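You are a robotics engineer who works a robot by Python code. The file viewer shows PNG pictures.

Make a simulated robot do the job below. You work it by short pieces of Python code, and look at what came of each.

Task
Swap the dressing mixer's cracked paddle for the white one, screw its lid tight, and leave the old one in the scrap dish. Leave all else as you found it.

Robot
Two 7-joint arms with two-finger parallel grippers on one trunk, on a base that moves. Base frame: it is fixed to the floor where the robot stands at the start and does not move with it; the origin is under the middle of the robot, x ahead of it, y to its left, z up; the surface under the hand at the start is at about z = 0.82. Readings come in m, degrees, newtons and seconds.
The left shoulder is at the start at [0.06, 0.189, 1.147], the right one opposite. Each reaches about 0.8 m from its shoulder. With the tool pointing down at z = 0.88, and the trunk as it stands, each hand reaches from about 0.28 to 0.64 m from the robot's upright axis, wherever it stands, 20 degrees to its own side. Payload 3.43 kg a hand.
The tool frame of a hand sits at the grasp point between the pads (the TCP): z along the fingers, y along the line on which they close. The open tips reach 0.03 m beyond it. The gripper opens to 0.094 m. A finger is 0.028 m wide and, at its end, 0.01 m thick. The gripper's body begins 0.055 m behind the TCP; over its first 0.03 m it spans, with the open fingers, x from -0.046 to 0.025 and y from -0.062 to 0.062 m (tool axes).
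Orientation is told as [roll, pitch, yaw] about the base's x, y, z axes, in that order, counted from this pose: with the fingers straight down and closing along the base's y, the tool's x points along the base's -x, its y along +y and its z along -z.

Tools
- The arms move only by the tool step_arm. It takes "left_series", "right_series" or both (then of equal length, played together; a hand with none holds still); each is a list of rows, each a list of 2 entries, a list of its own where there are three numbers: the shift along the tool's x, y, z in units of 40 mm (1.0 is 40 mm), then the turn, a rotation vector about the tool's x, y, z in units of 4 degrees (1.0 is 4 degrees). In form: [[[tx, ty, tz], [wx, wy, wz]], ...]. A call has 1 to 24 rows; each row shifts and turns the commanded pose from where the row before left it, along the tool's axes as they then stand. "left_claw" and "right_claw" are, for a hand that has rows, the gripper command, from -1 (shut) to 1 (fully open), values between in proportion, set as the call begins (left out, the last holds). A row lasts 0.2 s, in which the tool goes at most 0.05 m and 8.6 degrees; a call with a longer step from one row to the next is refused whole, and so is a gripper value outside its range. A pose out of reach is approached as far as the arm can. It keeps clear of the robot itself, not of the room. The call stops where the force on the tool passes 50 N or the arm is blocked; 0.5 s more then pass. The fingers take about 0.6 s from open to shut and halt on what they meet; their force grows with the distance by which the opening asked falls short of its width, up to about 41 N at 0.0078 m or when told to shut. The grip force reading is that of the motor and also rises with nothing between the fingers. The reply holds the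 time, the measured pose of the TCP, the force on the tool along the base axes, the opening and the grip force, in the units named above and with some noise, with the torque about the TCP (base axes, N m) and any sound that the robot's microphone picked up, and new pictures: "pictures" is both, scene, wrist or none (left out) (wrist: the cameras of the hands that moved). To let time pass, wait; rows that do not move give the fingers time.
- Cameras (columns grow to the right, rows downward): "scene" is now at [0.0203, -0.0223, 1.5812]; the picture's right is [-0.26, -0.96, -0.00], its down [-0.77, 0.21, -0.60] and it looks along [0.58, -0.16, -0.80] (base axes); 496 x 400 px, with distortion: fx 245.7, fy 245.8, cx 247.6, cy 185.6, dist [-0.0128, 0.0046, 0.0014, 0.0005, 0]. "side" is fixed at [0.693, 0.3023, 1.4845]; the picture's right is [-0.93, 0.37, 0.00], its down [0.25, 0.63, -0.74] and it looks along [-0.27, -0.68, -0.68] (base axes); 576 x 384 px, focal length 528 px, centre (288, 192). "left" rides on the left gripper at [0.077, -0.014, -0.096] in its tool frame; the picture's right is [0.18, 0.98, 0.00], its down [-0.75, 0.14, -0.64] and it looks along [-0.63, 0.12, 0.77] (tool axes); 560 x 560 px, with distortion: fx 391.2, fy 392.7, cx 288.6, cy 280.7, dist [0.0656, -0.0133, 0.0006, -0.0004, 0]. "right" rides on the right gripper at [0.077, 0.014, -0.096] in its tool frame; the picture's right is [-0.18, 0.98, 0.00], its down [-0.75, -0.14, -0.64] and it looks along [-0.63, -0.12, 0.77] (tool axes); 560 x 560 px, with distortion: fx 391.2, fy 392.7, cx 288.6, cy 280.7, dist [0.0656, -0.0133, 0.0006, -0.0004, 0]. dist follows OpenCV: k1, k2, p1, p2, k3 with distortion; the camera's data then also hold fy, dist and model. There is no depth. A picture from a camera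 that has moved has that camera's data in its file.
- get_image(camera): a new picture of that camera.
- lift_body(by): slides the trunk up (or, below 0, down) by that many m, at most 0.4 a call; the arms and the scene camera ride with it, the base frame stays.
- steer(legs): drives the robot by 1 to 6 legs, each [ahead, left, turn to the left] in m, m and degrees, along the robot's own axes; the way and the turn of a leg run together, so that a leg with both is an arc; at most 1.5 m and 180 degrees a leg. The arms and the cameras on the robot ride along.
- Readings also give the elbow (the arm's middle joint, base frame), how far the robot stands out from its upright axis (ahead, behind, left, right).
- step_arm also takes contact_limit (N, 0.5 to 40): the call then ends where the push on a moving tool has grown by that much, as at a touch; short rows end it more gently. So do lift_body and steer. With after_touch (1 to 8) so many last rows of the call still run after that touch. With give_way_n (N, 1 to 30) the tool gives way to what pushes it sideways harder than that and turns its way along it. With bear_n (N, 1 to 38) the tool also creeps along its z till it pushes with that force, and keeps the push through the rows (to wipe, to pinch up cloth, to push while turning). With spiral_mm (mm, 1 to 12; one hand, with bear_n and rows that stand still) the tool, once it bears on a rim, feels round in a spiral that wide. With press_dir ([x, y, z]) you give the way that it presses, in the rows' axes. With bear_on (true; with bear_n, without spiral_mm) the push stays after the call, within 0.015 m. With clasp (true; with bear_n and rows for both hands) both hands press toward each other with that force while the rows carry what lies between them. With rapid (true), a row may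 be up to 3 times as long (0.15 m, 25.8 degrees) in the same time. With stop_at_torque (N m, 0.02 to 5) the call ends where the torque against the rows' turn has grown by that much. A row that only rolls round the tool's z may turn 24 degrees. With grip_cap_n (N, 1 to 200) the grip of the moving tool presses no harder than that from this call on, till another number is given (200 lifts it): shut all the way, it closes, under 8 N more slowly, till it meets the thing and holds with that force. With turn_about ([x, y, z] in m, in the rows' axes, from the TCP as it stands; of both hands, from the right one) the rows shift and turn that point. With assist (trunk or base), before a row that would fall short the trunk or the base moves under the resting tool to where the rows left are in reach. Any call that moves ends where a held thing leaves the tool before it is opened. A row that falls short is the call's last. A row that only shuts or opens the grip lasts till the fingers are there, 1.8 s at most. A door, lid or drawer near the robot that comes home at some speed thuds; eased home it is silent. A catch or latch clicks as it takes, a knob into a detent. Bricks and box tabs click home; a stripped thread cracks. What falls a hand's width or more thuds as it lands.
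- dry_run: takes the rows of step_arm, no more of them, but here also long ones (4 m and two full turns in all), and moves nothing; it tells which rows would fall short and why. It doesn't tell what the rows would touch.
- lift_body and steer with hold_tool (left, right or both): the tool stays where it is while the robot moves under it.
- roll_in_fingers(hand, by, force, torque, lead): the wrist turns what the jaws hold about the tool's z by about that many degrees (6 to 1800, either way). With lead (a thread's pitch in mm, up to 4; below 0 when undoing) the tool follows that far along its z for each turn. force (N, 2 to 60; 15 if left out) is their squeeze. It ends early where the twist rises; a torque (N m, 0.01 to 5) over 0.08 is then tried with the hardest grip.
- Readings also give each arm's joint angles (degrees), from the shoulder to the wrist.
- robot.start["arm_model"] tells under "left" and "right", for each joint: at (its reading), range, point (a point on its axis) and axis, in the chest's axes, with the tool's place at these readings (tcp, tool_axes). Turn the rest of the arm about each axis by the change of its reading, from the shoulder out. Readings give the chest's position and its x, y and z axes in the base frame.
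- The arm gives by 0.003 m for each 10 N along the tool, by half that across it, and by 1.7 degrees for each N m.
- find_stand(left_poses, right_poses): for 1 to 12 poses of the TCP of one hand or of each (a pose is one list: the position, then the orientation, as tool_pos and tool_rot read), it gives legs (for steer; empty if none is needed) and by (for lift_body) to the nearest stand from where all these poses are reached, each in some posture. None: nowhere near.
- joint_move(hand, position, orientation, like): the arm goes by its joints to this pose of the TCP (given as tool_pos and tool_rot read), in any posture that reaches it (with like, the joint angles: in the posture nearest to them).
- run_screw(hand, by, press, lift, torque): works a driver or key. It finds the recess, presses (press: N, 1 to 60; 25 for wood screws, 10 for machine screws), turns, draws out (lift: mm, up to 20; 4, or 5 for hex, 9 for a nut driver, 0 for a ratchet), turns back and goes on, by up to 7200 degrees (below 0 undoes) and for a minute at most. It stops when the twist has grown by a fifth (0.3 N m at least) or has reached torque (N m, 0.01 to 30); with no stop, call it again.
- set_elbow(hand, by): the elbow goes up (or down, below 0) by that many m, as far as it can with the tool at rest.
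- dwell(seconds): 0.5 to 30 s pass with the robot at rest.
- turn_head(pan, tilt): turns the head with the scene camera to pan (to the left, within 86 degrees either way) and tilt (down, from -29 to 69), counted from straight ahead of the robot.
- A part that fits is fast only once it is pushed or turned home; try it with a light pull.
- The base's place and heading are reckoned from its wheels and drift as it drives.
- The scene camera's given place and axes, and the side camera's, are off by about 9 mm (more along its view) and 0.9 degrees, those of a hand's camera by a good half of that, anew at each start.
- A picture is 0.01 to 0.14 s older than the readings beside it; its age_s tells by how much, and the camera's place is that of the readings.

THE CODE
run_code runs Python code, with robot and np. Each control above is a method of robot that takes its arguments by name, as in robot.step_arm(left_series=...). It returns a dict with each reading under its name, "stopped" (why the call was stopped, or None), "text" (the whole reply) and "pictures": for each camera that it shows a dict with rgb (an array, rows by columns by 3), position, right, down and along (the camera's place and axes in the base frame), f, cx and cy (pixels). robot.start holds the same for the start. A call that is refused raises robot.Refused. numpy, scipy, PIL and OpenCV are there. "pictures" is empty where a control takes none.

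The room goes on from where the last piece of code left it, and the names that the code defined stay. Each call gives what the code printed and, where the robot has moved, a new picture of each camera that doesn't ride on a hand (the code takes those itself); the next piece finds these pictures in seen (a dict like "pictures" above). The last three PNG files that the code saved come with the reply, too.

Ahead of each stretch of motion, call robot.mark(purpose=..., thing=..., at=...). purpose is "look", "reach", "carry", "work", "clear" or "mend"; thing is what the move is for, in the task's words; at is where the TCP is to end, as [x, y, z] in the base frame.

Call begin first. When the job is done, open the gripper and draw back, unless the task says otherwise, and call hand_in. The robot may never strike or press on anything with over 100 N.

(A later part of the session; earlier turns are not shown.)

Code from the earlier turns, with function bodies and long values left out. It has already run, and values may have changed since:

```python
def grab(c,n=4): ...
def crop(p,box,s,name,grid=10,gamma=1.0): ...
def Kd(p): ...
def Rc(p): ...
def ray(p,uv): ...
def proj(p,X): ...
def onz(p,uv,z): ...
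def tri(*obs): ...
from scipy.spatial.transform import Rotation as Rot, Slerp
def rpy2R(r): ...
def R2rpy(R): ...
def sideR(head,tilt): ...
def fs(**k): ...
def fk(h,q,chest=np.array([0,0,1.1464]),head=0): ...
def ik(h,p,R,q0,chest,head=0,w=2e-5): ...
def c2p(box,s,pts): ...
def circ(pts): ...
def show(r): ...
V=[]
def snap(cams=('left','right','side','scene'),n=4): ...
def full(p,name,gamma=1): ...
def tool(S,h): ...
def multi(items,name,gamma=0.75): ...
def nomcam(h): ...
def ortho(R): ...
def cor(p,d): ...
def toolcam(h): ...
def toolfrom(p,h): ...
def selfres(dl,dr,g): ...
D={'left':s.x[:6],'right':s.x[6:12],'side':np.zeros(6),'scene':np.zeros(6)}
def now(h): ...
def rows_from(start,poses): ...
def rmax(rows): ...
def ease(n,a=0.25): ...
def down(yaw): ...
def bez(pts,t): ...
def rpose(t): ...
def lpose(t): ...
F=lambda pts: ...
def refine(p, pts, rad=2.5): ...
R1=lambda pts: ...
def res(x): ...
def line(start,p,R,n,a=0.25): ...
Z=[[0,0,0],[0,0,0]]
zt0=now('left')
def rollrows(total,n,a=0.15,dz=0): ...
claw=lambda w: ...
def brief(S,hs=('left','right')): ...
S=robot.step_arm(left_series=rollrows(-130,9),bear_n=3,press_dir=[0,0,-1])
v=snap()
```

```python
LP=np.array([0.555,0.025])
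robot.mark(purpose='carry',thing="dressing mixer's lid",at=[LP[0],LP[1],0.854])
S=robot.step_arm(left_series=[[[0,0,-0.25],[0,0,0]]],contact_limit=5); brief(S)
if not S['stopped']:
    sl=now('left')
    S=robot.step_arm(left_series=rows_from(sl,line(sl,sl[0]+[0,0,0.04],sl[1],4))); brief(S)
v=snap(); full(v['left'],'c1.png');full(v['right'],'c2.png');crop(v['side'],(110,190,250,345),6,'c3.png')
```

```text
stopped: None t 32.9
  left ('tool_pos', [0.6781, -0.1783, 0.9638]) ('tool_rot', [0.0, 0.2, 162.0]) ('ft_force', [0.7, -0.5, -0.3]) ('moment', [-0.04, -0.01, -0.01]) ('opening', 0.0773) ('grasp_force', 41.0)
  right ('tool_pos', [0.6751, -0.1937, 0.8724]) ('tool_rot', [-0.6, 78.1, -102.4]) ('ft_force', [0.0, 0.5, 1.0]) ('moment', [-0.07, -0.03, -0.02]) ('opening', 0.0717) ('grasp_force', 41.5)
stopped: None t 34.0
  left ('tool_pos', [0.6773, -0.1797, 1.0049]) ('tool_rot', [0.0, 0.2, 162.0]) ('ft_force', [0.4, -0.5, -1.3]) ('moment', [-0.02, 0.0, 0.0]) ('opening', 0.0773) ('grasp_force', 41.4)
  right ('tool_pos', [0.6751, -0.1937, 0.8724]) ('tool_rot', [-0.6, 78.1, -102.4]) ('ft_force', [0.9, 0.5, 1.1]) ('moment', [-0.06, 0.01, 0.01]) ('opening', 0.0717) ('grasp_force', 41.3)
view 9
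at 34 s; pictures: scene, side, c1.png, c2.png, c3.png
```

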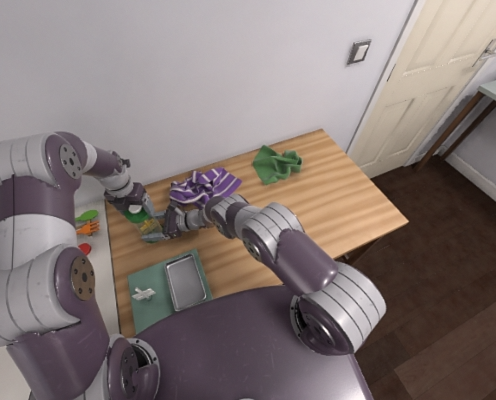

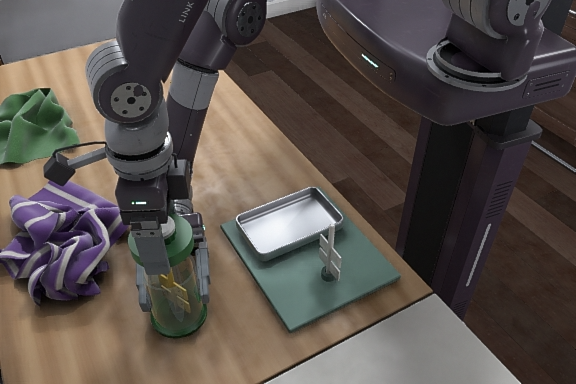

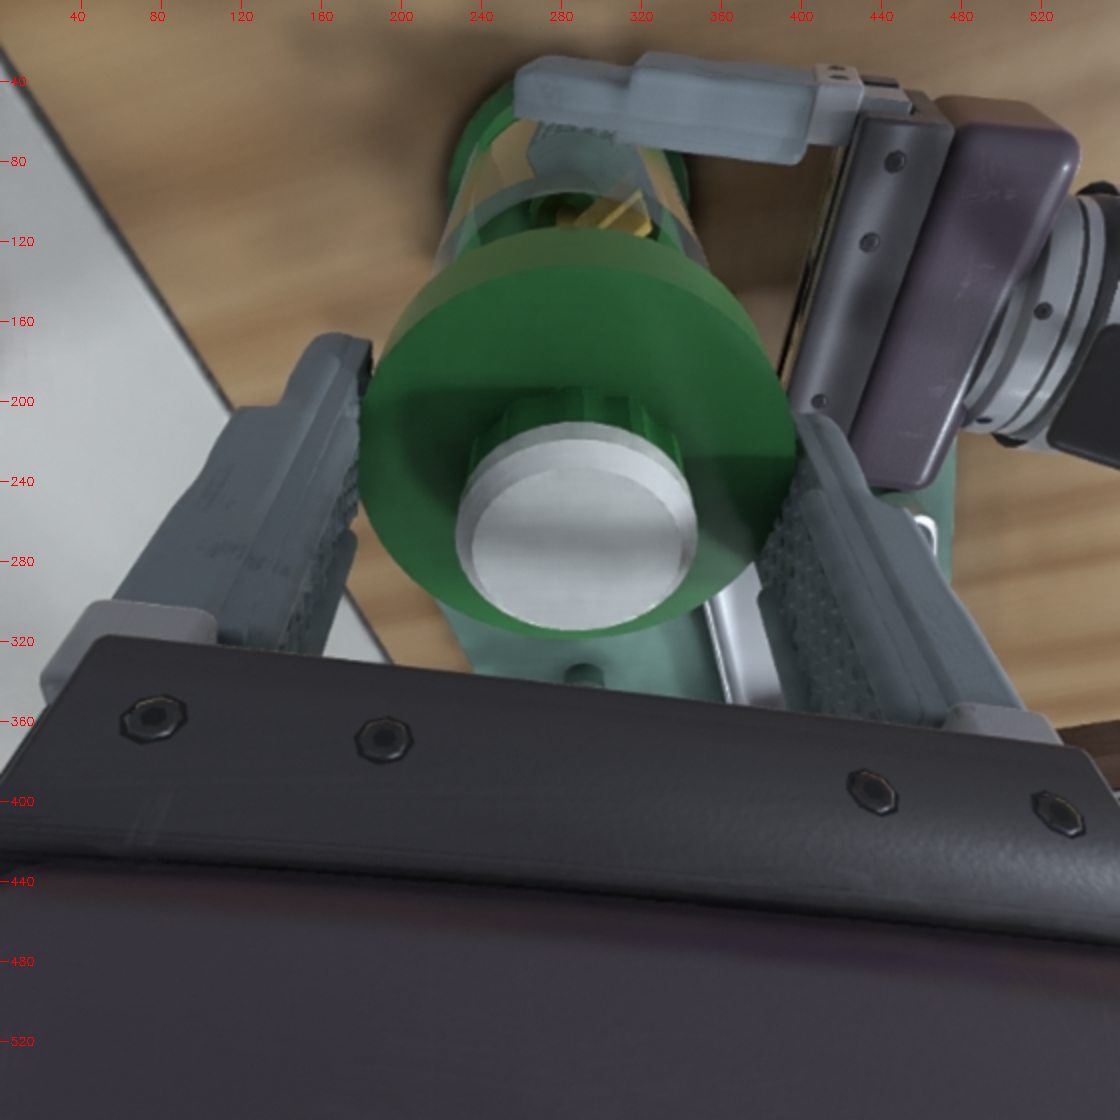

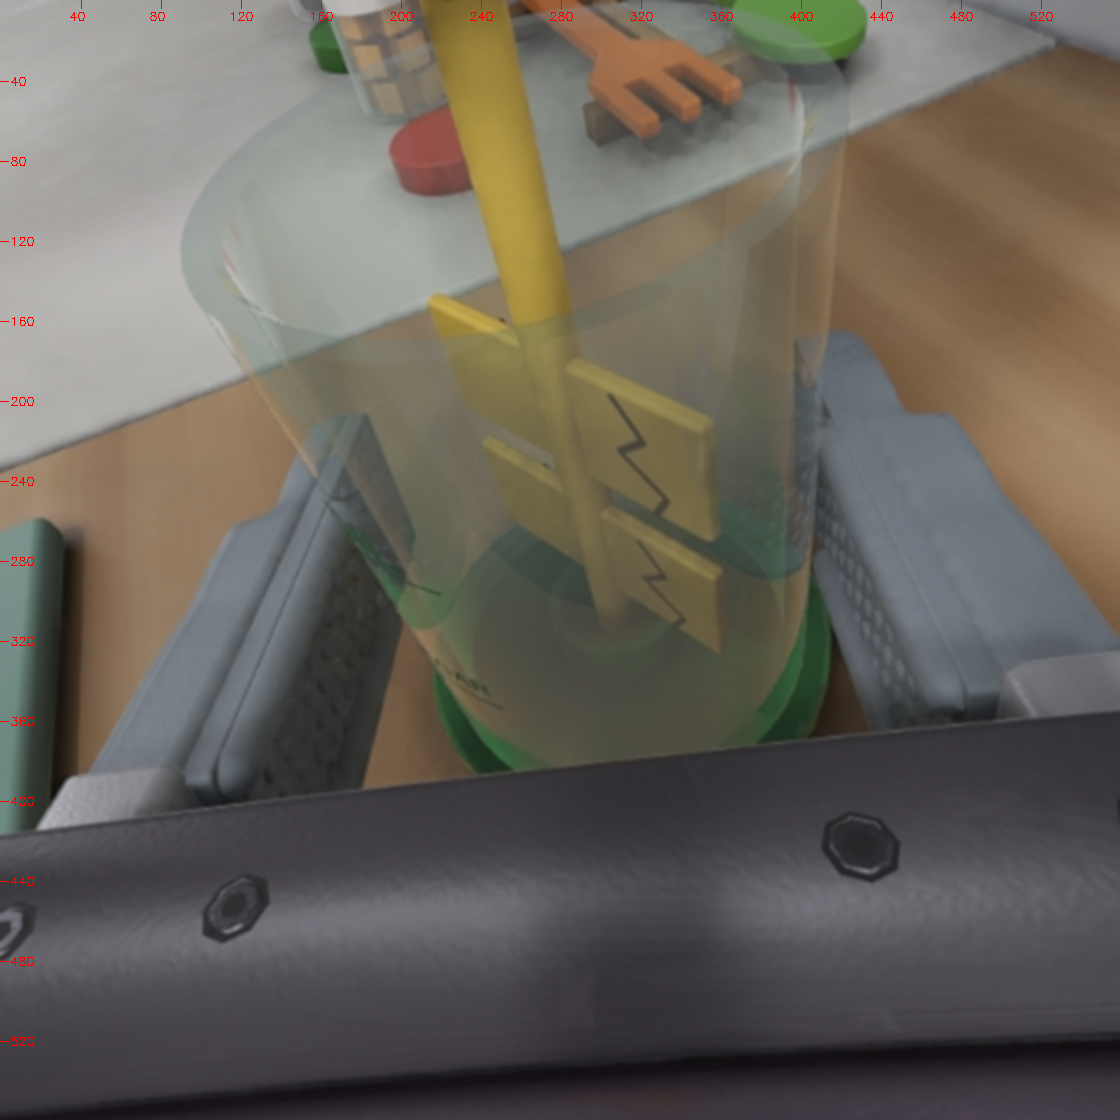

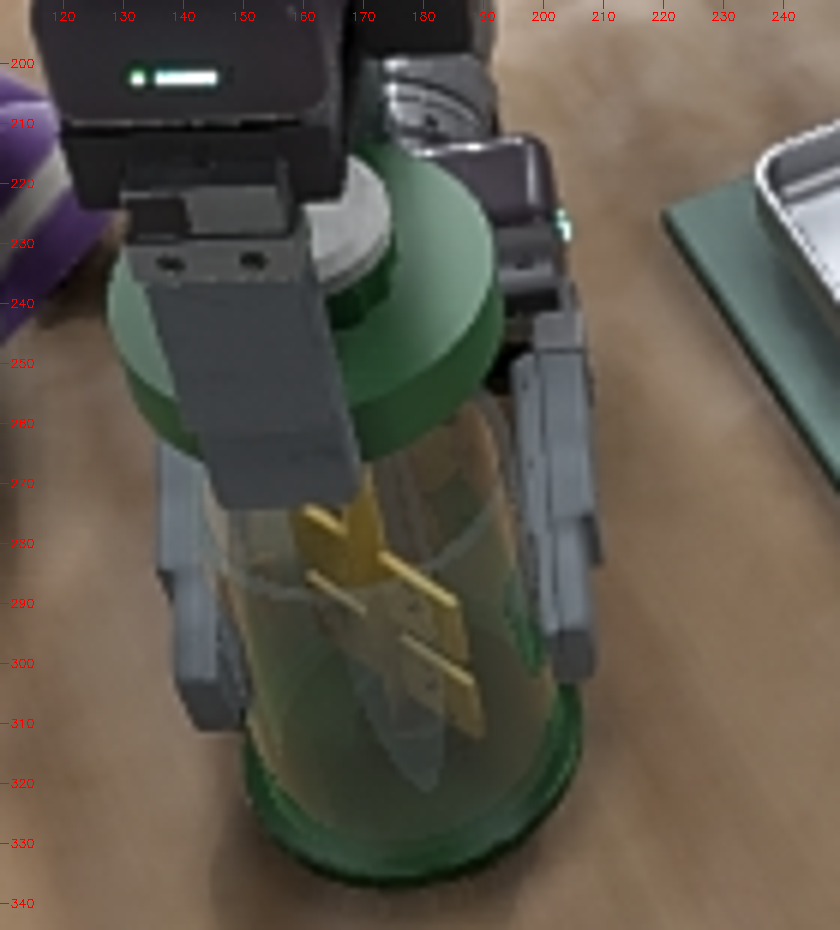

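```python
def curve(start,ctrl,R,n,a=0.2,rot=None):
    pts=[start[0]]+list(ctrl); td=np.linspace(0,1,200); c=np.array([bez(pts,t) for t in td])
    L=np.r_[0,np.cumsum(np.linalg.norm(np.diff(c,axis=0),axis=1))]; L/=L[-1]
    sp=Slerp([0,1],Rot.from_matrix([start[1],R])); rot=rot or (lambda t:t)
    return [(bez(pts,np.interp(t,L,td)),sp(float(np.clip(rot(t),0,1))).as_matrix()) for t in ease(n,a)]
sl=now('left')
rl=rows_from(sl,curve(sl,[[0.60,-0.05,1.02],[LP[0],LP[1],0.99],[LP[0],LP[1],0.866]],down(100),12)); print(rmax(rl))
S=robot.step_arm(left_series=rl); brief(S,['left'])
assert not S['stopped']
S=robot.step_arm(left_series=[[[0,0,0.1],[0,0,0]]]*2+[[[0,0,0.05],[0,0,0]]]*6,contact_limit=3); brief(S,['left'])
print(now('left')[0])
v=snap(); full(v['left'],'c1.png');full(v['right'],'c2.png');crop(v['side'],(110,190,250,345),6,'c3.png')
```

```text
(np.float64(0.0316), np.float64(6.0))
stopped: None t 37.5
  left ('tool_pos', [0.5557, 0.0261, 0.8665]) ('tool_rot', [0.1, 0.1, 100.2]) ('ft_force', [0.9, -0.4, -0.6]) ('moment', [0.01, 0.0, 0.0]) ('opening', 0.0772) ('grasp_force', 40.9)
stopped: stopped in row 8 (left hand): the force on the tool changed by as much as was asked; the commanded pose now lies on the row's line, as far along as the tool got t 39.5
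  left ('tool_pos', [0.555, 0.0276, 0.85]) ('tool_rot', [0.0, 0.0, 100.2]) ('ft_force', [0.0, 1.2, 0.5]) ('moment', [0.09, -0.07, 0.01]) ('opening', 0.0772) ('grasp_force', 41.1)
  * stopped in row 8 (left hand) the force on the tool changed by as much as was asked; the commanded pose now lies on the row's line, as far along as the tool got
[0.5546 0.027  0.8524]
view 10
at 40 s; pictures: scene, side, c1.png, c2.png, c3.png
```

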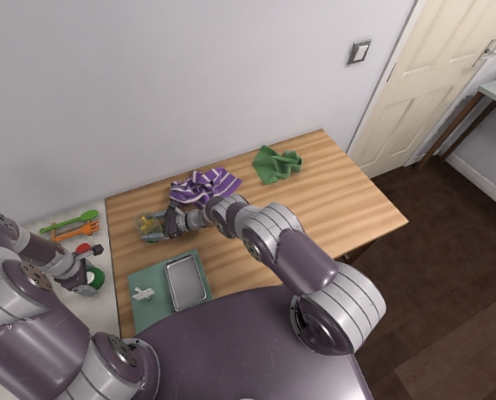

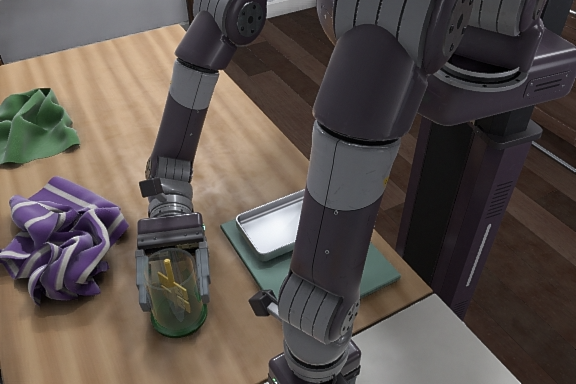

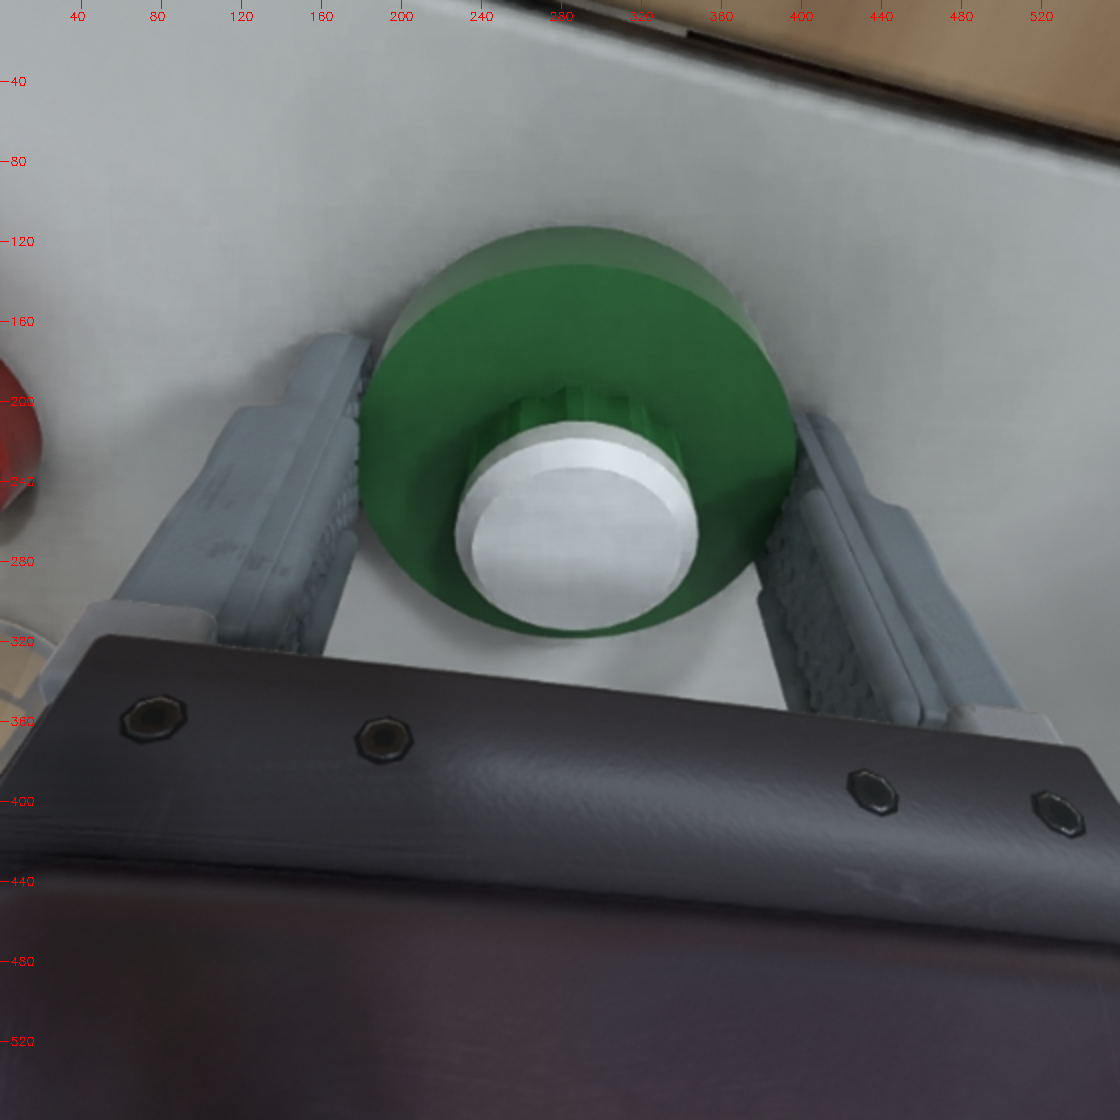

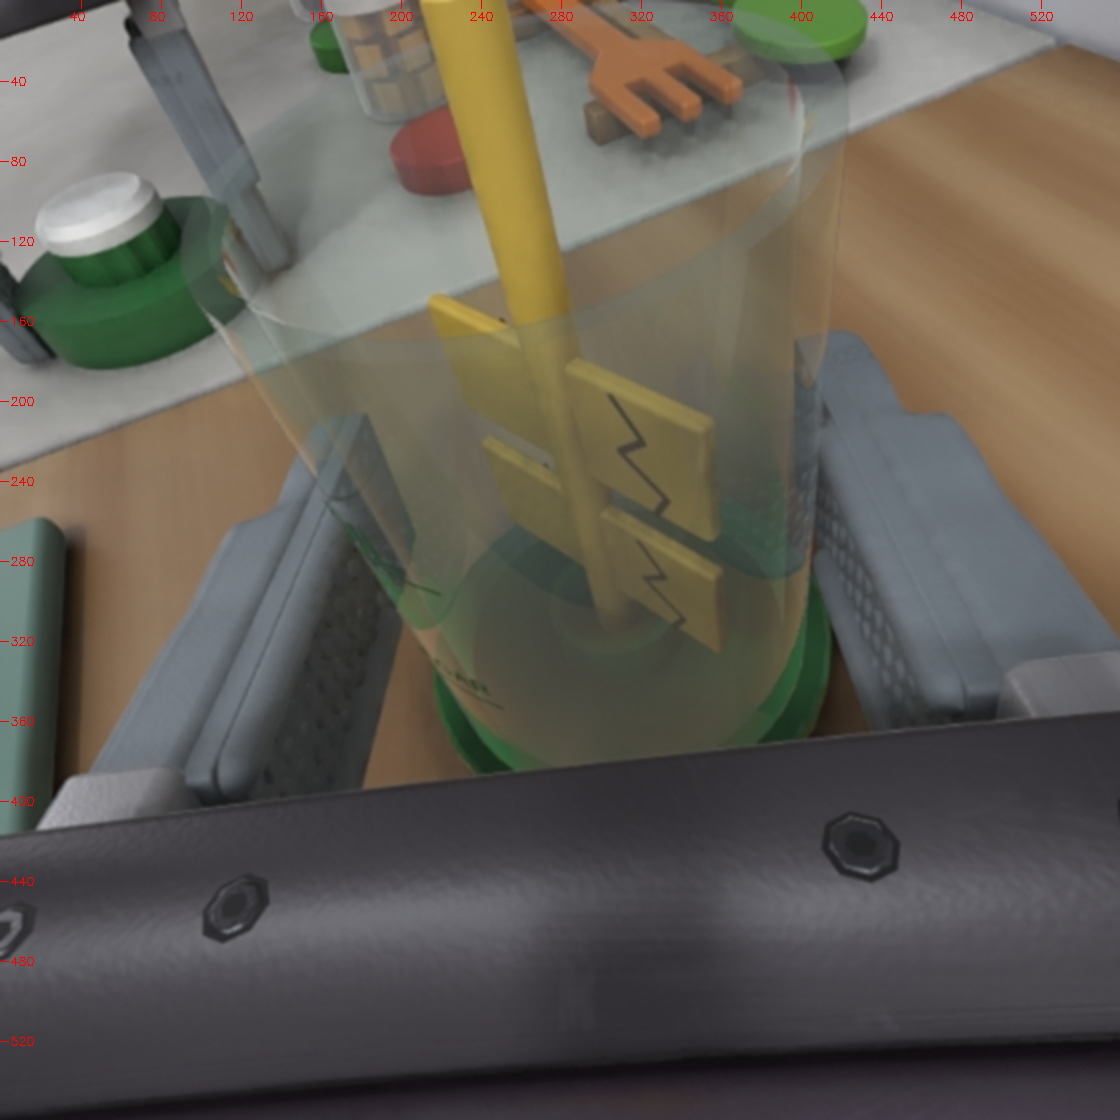

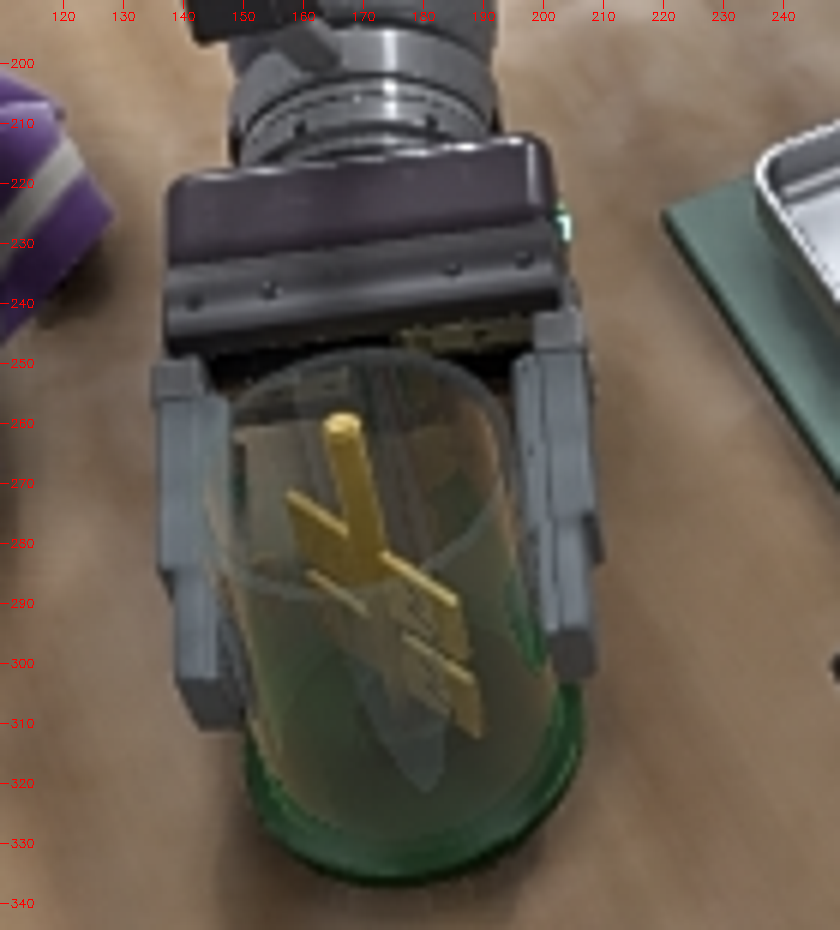

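```python
LIDPOSE=now('left')
C=lambda i,h:cor(V[i][h],D[h])
sd=lambda x,y:c2p((110,190),6,[(x,y)])[0]
f1=lambda x,y:F([(x,y)])[0]
print('top',tri((C(10,'side'),sd(343,423)),(C(10,'right'),f1(463,-8))))
print('b1',tri((C(10,'side'),sd(290,493)),(C(10,'right'),f1(708,423))))
print('b2',tri((C(10,'side'),sd(456,603)),(C(10,'right'),f1(435,298))))
print('b3',tri((C(10,'side'),sd(472,678)),(C(10,'right'),f1(487,440))))
print('b4',tri((C(10,'side'),sd(308,571)),(C(10,'right'),f1(718,572))))
print('b5',tri((C(2,'right'),f1(674,436)),(C(10,'right'),f1(720,650))))
print('sock',tri((C(9,'left'),f1(567,213)),(C(10,'right'),f1(613,610))))
rim=F([(182,250),(205,180),(280,105),(380,55),(560,10),(700,2),(820,45),(848,110)])
for z in (0.925,0.93,0.935): print(z,circ([onz(C(10,'right'),uv,z) for uv in rim]))
print('wtop',tri((C(0,'side'),(331.8,224.8)),(V[0]['scene'],(135.3,288.3))))
for uv in [(236,216),(261,255),(345,219),(313,185)]: print('dish',onz(C(0,'side'),uv,0.847))
print('dish corner',tri((C(1,'left'),f1(355,372)),(C(2,'left'),f1(633,612))),tri((C(1,'right'),f1(475,650)),(C(2,'left'),f1(452,546))))
```

```text
top (array([ 0.678 , -0.1806,  0.9393]), [array([-0.4,  0.1]), array([-3.,  1.])])
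b1 (array([ 0.6925, -0.2011,  0.8981]), [array([-0.3,  0. ]), array([-1.9,  0.6])])
b2 (array([ 0.6642, -0.1564,  0.8975]), [array([-0.3,  0.1]), array([-1.2,  0.3])])
b3 (array([ 0.6641, -0.157 ,  0.8683]), [array([-0.2,  0.1]), array([-0.7,  0.2])])
b4 (array([ 0.6927, -0.2012,  0.8688]), [array([-0.,  0.]), array([-0.2,  0. ])])
b5 (array([ 0.6926, -0.2005,  0.8459]), [array([-0.6,  0.1]), array([ 0.9, -0.1])])
sock (array([ 0.6789, -0.1799,  0.8361]), [array([-0.7,  2.5]), array([3.8, 0.8])])
0.925 (array([ 0.6782, -0.1774]), np.float64(0.03610131302701279))
0.93 (array([ 0.6775, -0.1893]), np.float64(0.03136470833288738))
0.935 (array([ 0.6768, -0.2013]), np.float64(0.026628103638761984))
wtop (array([ 0.4501, -0.1505,  0.946 ]), [array([1.2, 0.3]), array([ 0.4, -0.6])])
dish [ 0.5463 -0.3133  0.847 ]
dish [ 0.5361 -0.2175  0.847 ]
dish [ 0.3801 -0.2389  0.847 ]
dish [ 0.3955 -0.336   0.847 ]
dish corner (array([ 0.5401, -0.3195,  0.8342]), [array([-0.4, -0.7]), array([0.7, 0.2])]) (array([ 0.5342, -0.2178,  0.8473]), [array([-0.1,  0.3]), array([ 0.2, -0.2])])
at 40 s; pictures: none, as the robot has not moved
```

```python
def lean(yaw,al): return rpy2R([0,-al,yaw])
RP=lean(30,55); print(RP[:,2])
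pin=np.array([0.6783,-0.180,0.932]); pt=pin-RP[:,2]*0.02
pre=pt+np.array([-0.012,-0.007,0.04])
sl=now('left'); up=(sl[0]+[0,0,0.055],sl[1])
path=curve(up,[[0.56,0.02,1.02],[0.63,-0.15,1.04],pre],RP,14)
print(rmax(rows_from(up,path)),robot.dry_run(left_series=rows_from(sl,[up]+path+[(pt,RP),(pt+[0,0,0.125],RP)]))['text'])
for p,R in path: print(p,p+R@[0.077,-0.014,-0.096],p-0.205*R[:,2])
```

```text
[ 0.7094  0.4096 -0.5736]
(np.float64(0.0251), np.float64(7.2)) every row is in reach
[0.5551 0.0262 0.9156] [ 0.5789 -0.0502  1.0102] [0.5525 0.0214 1.1206]
[0.557  0.0224 0.9323] [ 0.5735 -0.0601  1.0232] [0.5487 0.0073 1.1366]
[0.5617 0.0121 0.9547] [ 0.567  -0.0782  1.0393] [ 0.5441 -0.0175  1.1568]
[ 0.5684 -0.003   0.9735] [ 0.5621 -0.0995  1.0509] [ 0.5402 -0.046   1.172 ]
[ 0.5765 -0.0216  0.9884] [ 0.5582 -0.1226  1.0577] [ 0.5367 -0.0764  1.1819]
[ 0.5853 -0.0423  0.9996] [ 0.5552 -0.146   1.0602] [ 0.5331 -0.1075  1.1868]
[ 0.5947 -0.0642  1.0074] [ 0.5528 -0.1689  1.0587] [ 0.5294 -0.1381  1.1872]
[ 0.6044 -0.0869  1.0122] [ 0.5511 -0.1907  1.0537] [ 0.5256 -0.1675  1.1834]
[ 0.6143 -0.1099  1.014 ] [ 0.5501 -0.2111  1.0455] [ 0.5218 -0.1954  1.1758]
[ 0.6242 -0.133   1.0128] [ 0.5498 -0.2297  1.0342] [ 0.518  -0.2212  1.1643]
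[ 0.6341 -0.1556  1.008 ] [ 0.5504 -0.2462  1.0194] [ 0.5143 -0.2445  1.1487]
[ 0.6436 -0.1769  0.9989] [ 0.5515 -0.2598  1.0004] [ 0.5108 -0.2644  1.1282]
[ 0.6496 -0.1899  0.9892] [ 0.5524 -0.2666  0.9843] [ 0.5081 -0.2752  1.1107]
[ 0.6521 -0.1952  0.9835] [ 0.5528 -0.2687  0.9755] [ 0.5067 -0.2792  1.1011]
at 40 s; pictures: scene, side
```

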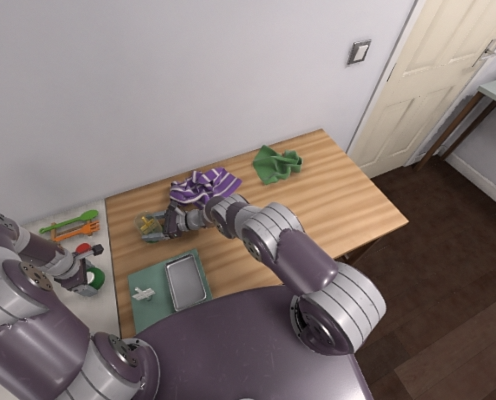

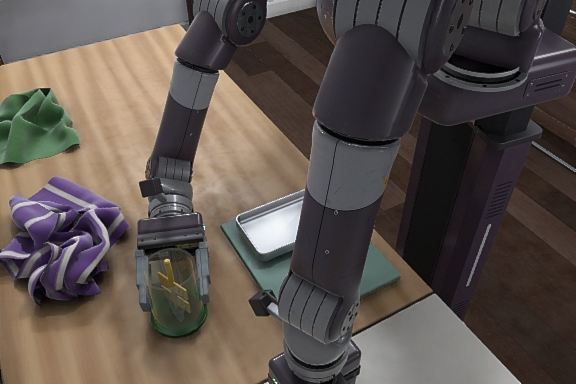

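```python
RP=lean(12,55); pt=pin-RP[:,2]*0.02; pre=pt+np.array([-0.013,-0.003,0.04])
robot.mark(purpose='clear',thing="dressing mixer's lid",at=up[0].tolist())
S=robot.step_arm(left_series=[Z],left_claw=1)
S=robot.step_arm(left_series=rows_from(sl,line(sl,up[0],up[1],3))); brief(S,['left'])
v=snap()
robot.mark(purpose='reach',thing="cracked paddle",at=pt.tolist())
sl=now('left')
rl=rows_from(sl,curve(sl,[[0.56,0.02,1.02],[0.63,-0.15,1.04],pre],RP,16)); print(rmax(rl))
S=robot.step_arm(left_series=rl,left_claw=claw(0.024)); brief(S)
print(now('left')[0],pre)
v=snap(); full(v['left'],'c1.png');crop(v['scene'],(80,170,240,290),6,'c2.png');crop(v['side'],(110,150,320,345),5,'c3.png')
```

```text
stopped: None t 41.2
  left ('tool_pos', [0.5563, 0.0259, 0.9064]) ('tool_rot', [0.1, 0.1, 100.2]) ('ft_force', [0.1, 0.2, 0.0]) ('moment', [0.0, 0.02, -0.01]) ('opening', 0.094) ('grasp_force', 0.0)
view 11
(np.float64(0.0214), np.float64(7.4))
stopped: None t 45.2
  left ('tool_pos', [0.649, -0.1863, 0.9818]) ('tool_rot', [0.5, -55.0, 11.3]) ('ft_force', [-0.3, 0.3, -0.6]) ('moment', [0.02, -0.01, 0.01]) ('opening', 0.0241) ('grasp_force', 0.1)
  right ('tool_pos', [0.6748, -0.1938, 0.8723]) ('tool_rot', [-0.8, 78.1, -102.6]) ('ft_force', [-0.7, 0.0, 0.4]) ('moment', [-0.03, -0.06, -0.02]) ('opening', 0.0717) ('grasp_force', 40.9)
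[ 0.6476 -0.1871  0.9829] [ 0.6493 -0.1864  0.9835]
view 12
at 45 s; pictures: scene, side, c1.png, c2.png, c3.png
```

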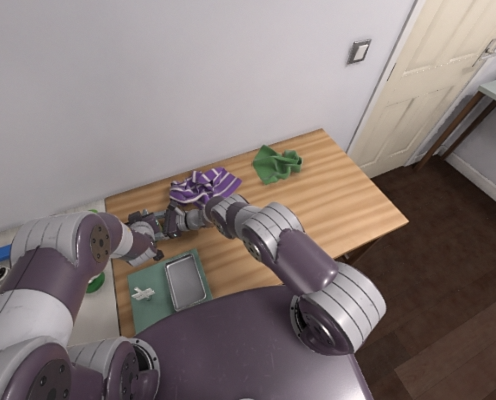

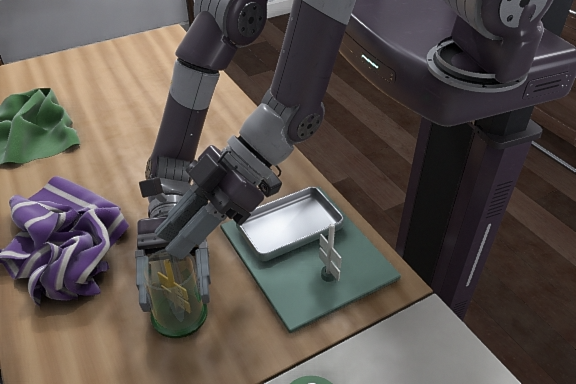

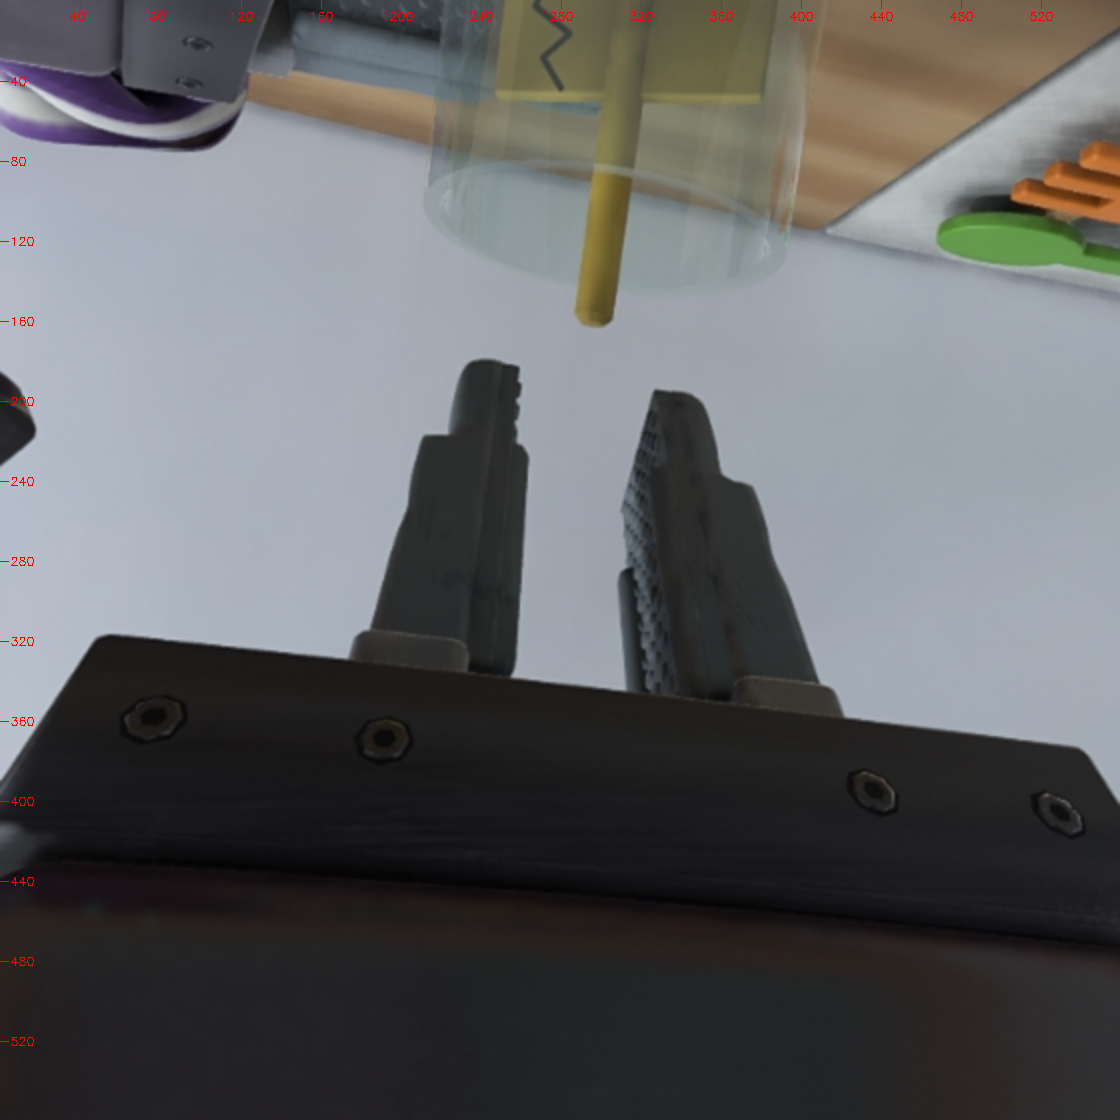

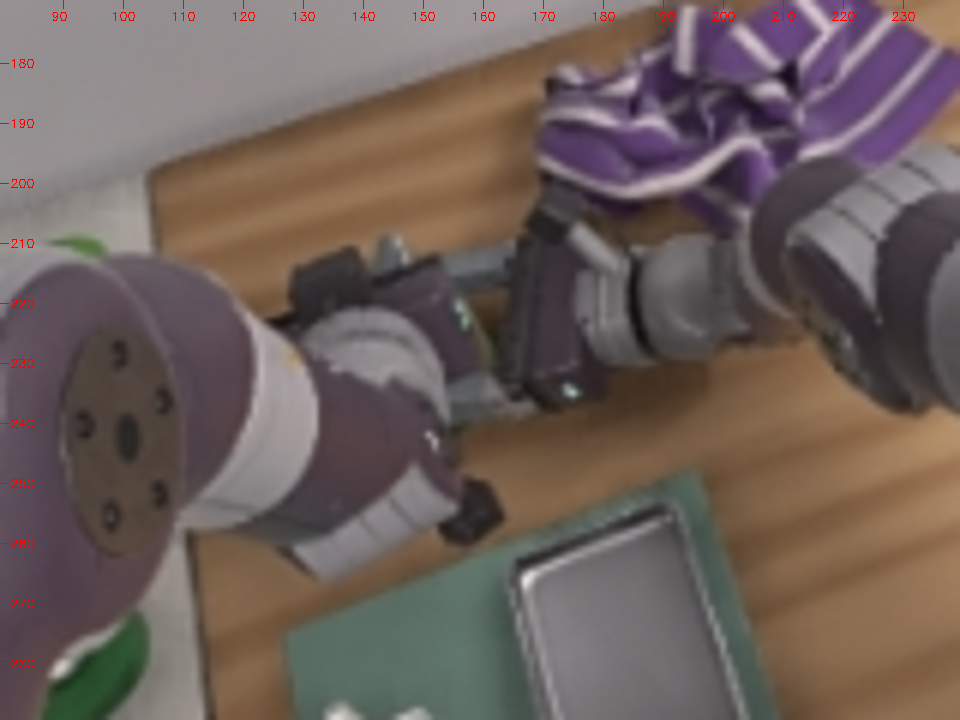

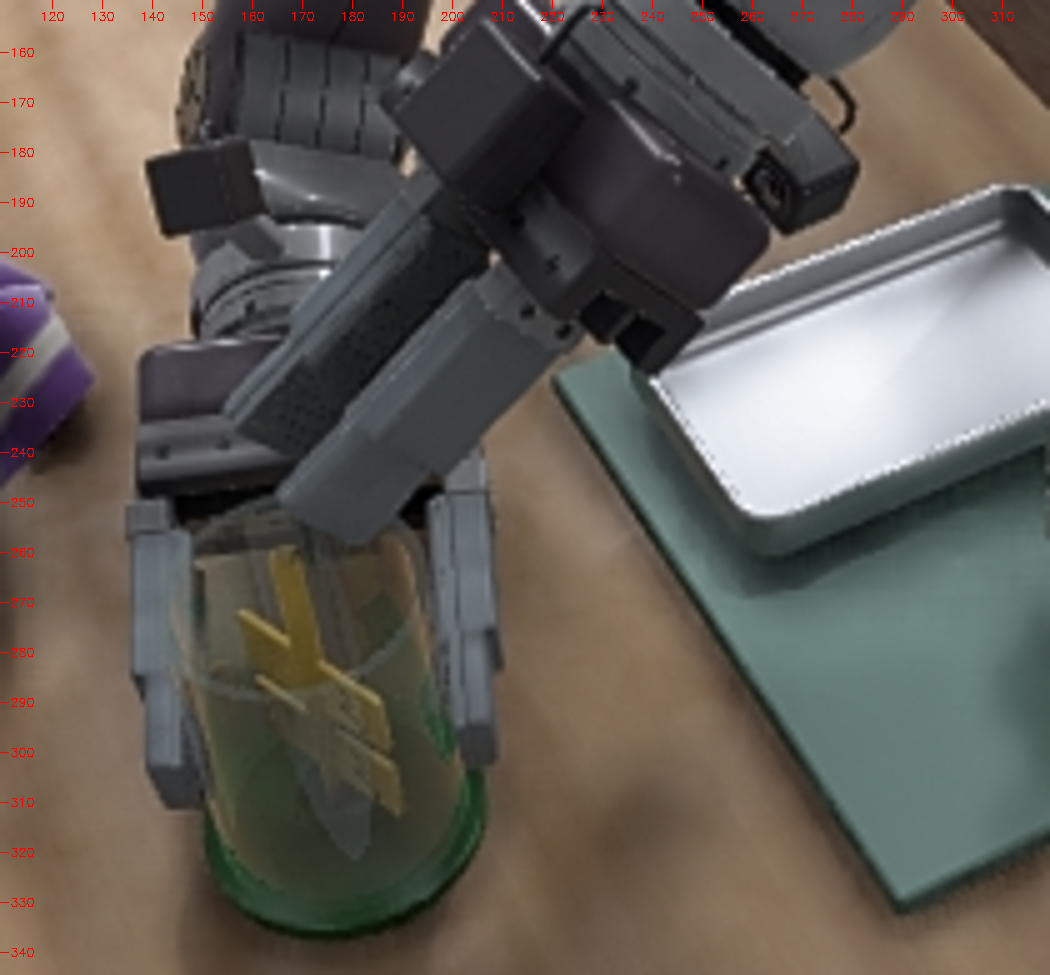

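```python
T,e=tri((C(12,'left'),f1(594,319)),(C(10,'side'),sd(343,423)),(C(12,'right'),f1(463,-8))); print(T,e)
sl=now('left')
pin=np.array([T[0],T[1],T[2]-0.008]); pt=pin-RP[:,2]*0.02
assert np.linalg.norm(pin-[0.6783,-0.18,0.932])<0.004
S=robot.step_arm(left_series=rows_from(sl,line(sl,pt,RP,6)),contact_limit=4); brief(S,['left'])
assert not S['stopped']
S=robot.step_arm(left_series=[Z],left_claw=-1,grip_cap_n=15); brief(S,['left'])
v=snap(); GP=now('left'); print(GP[0],pt)
robot.mark(purpose='carry',thing="cracked paddle",at=[0.51,-0.27,0.883])
S=robot.step_arm(left_series=rows_from(GP,[(GP[0]+[0,0,0.012],GP[1])]),contact_limit=6); brief(S)
v=snap(); full(v['left'],'c1.png');full(v['right'],'c2.png');crop(v['side'],(110,150,320,345),5,'c3.png')
```

```text
[ 0.6781 -0.1798  0.9401] [array([-0.5, -2.1]), array([-0.4,  0.2]), array([-4.6, -5.2])]
stopped: None t 47.5
  left ('tool_pos', [0.6614, -0.1828, 0.9424]) ('tool_rot', [1.5, -54.8, 10.8]) ('ft_force', [0.0, 0.5, -0.2]) ('moment', [-0.02, -0.02, 0.0]) ('opening', 0.0241) ('grasp_force', 0.1)
stopped: None t 49.0
  left ('tool_pos', [0.6627, -0.1832, 0.9409]) ('tool_rot', [1.4, -54.5, 11.5]) ('ft_force', [0.0, 0.2, 0.0]) ('mean force', [0.14, 0.22, -0.16]) ('moment', [0.01, -0.01, 0.02]) ('opening', 0.0066) ('grasp_force', 25.6)
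view 13
[ 0.664  -0.1839  0.9429] [ 0.6621 -0.1832  0.9436]
stopped: None t 50.2
  left ('tool_pos', [0.664, -0.1824, 0.9557]) ('tool_rot', [1.4, -54.5, 11.5]) ('ft_force', [0.7, -0.2, -1.0]) ('moment', [-0.04, -0.01, 0.0]) ('opening', 0.0066) ('grasp_force', 25.2)
  right ('tool_pos', [0.6748, -0.194, 0.8723]) ('tool_rot', [-0.7, 78.1, -102.5]) ('ft_force', [-0.8, 0.0, 0.5]) ('moment', [0.04, -0.06, 0.0]) ('opening', 0.0717) ('grasp_force', 40.9)
view 14
at 50 s; pictures: scene, side, c1.png, c2.png, c3.png
```

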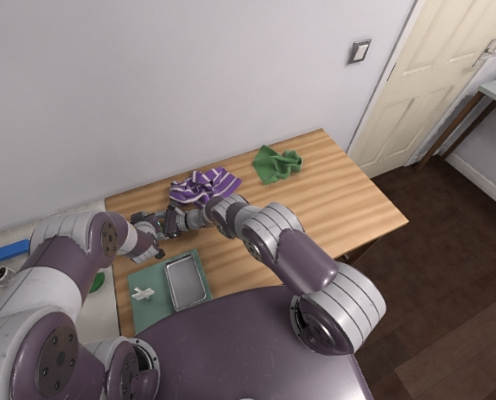

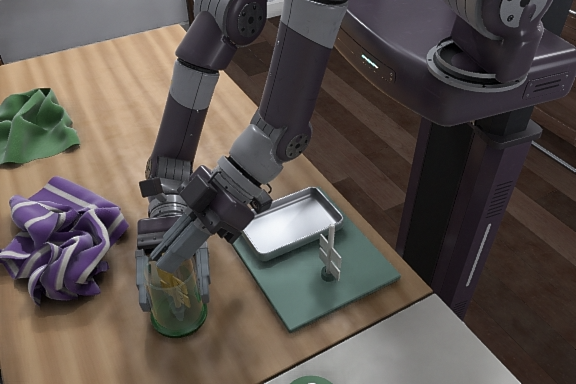

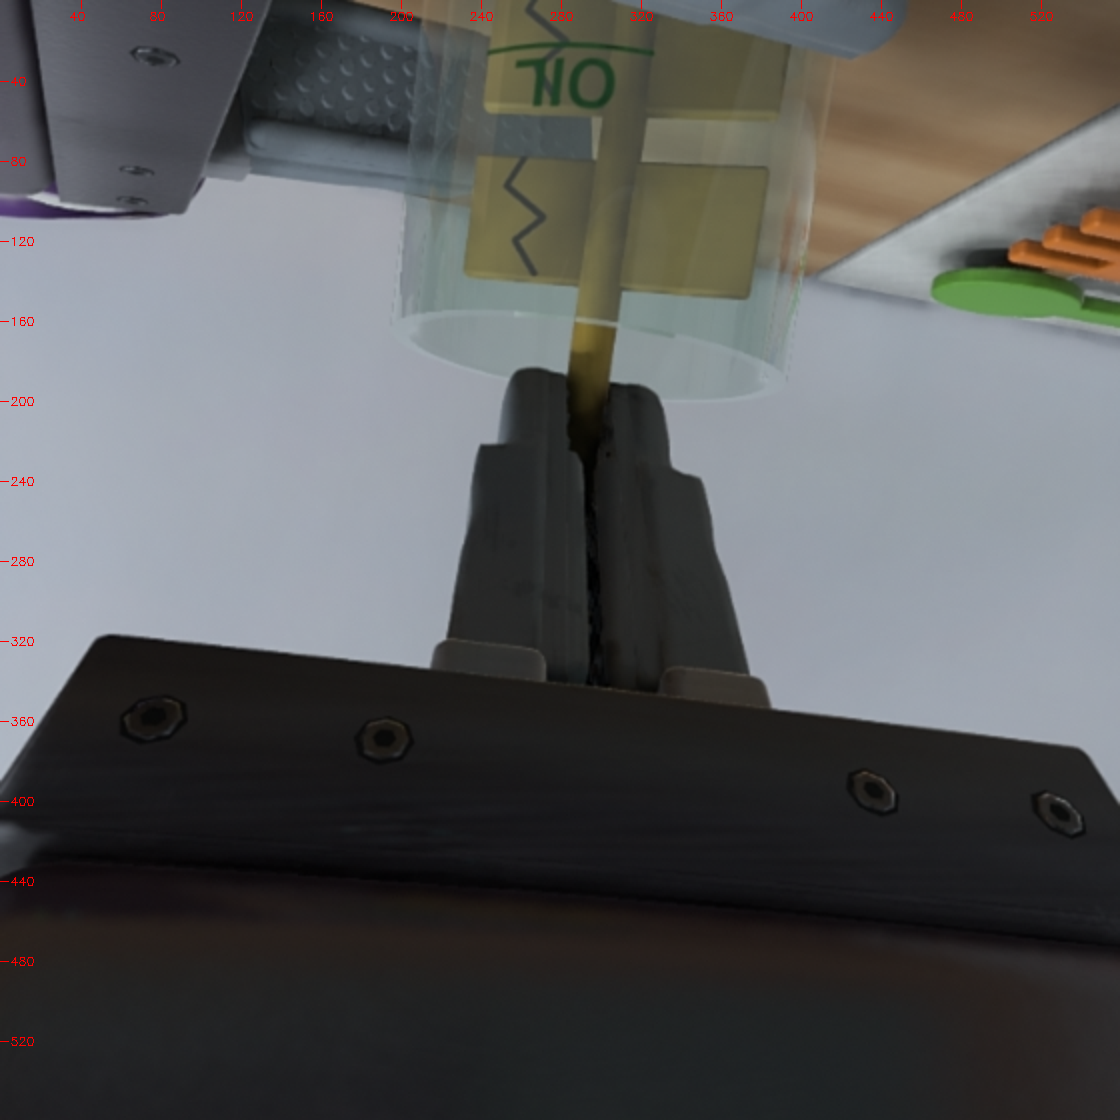

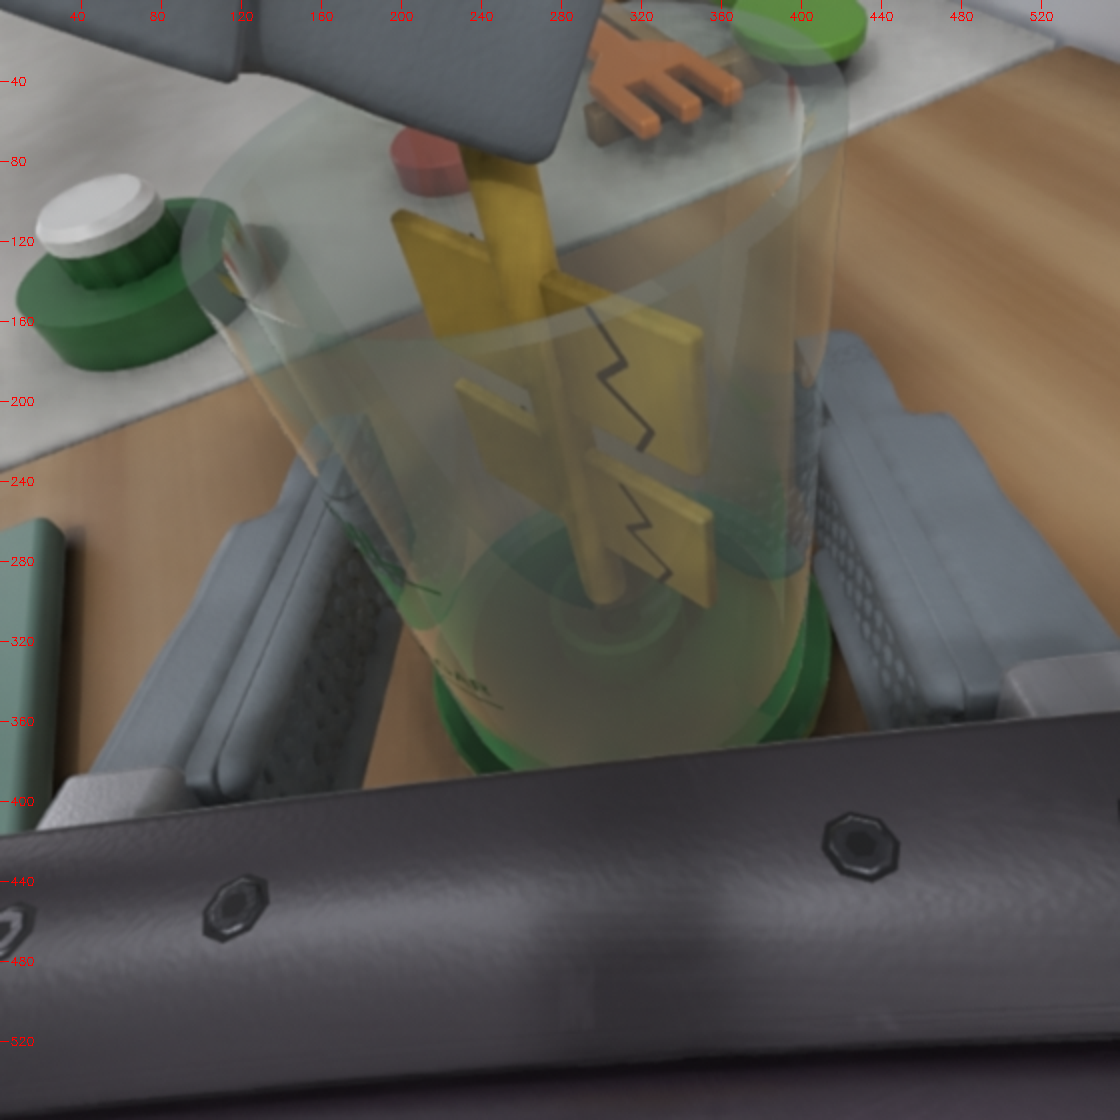

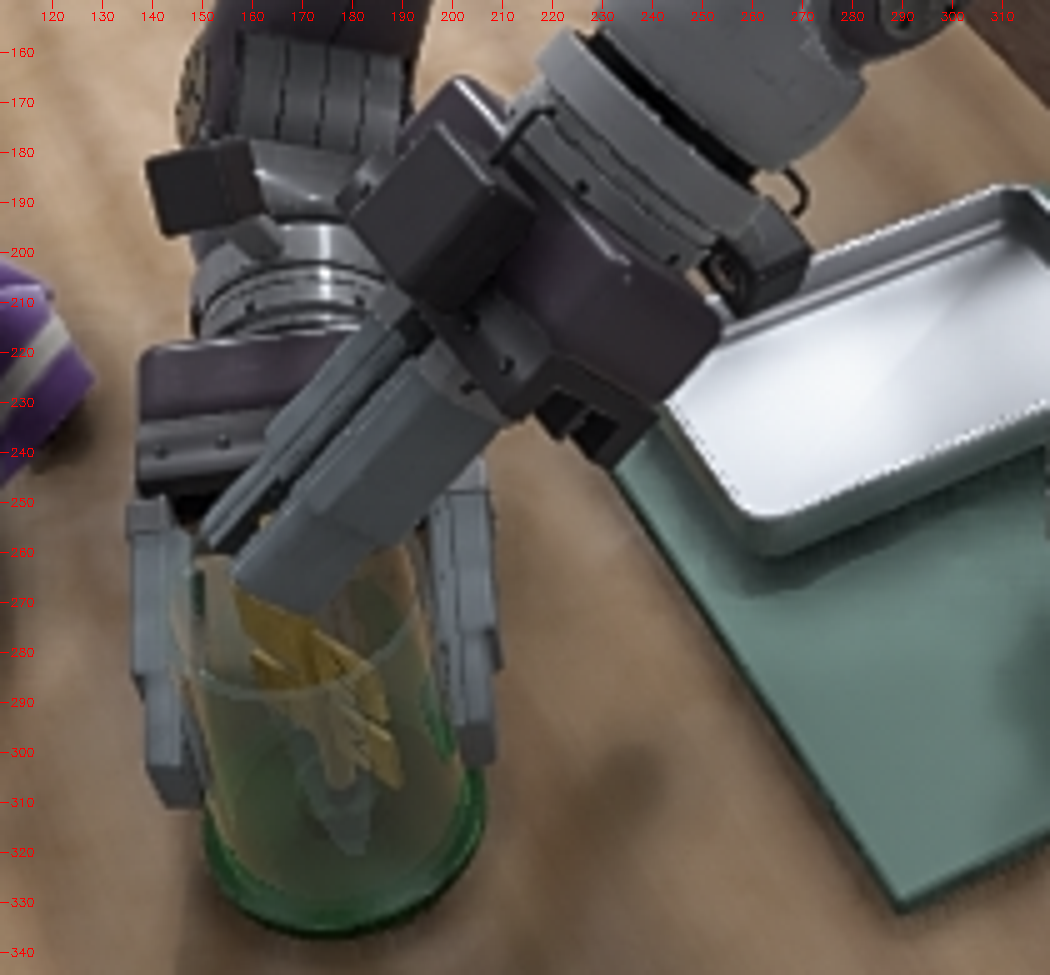

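```python
sl=now('left')
S=robot.step_arm(left_series=rows_from(sl,line(sl,GP[0]+[0,0,0.118],sl[1],7))); brief(S,['left'])
print(now('left')[0])
v=snap(); full(v['left'],'c1.png');full(v['right'],'c2.png');crop(v['side'],(110,150,230,345),5,'c3.png')
```

```text
stopped: None t 51.9
  left ('tool_pos', [0.6627, -0.1828, 1.0579]) ('tool_rot', [0.0, -54.7, 12.0]) ('ft_force', [0.5, 0.6, 1.2]) ('moment', [-0.01, 0.0, -0.03]) ('opening', 0.0066) ('grasp_force', 25.7)
[ 0.6633 -0.1821  1.0583]
view 15
at 52 s; pictures: scene, side, c1.png, c2.png, c3.png
```

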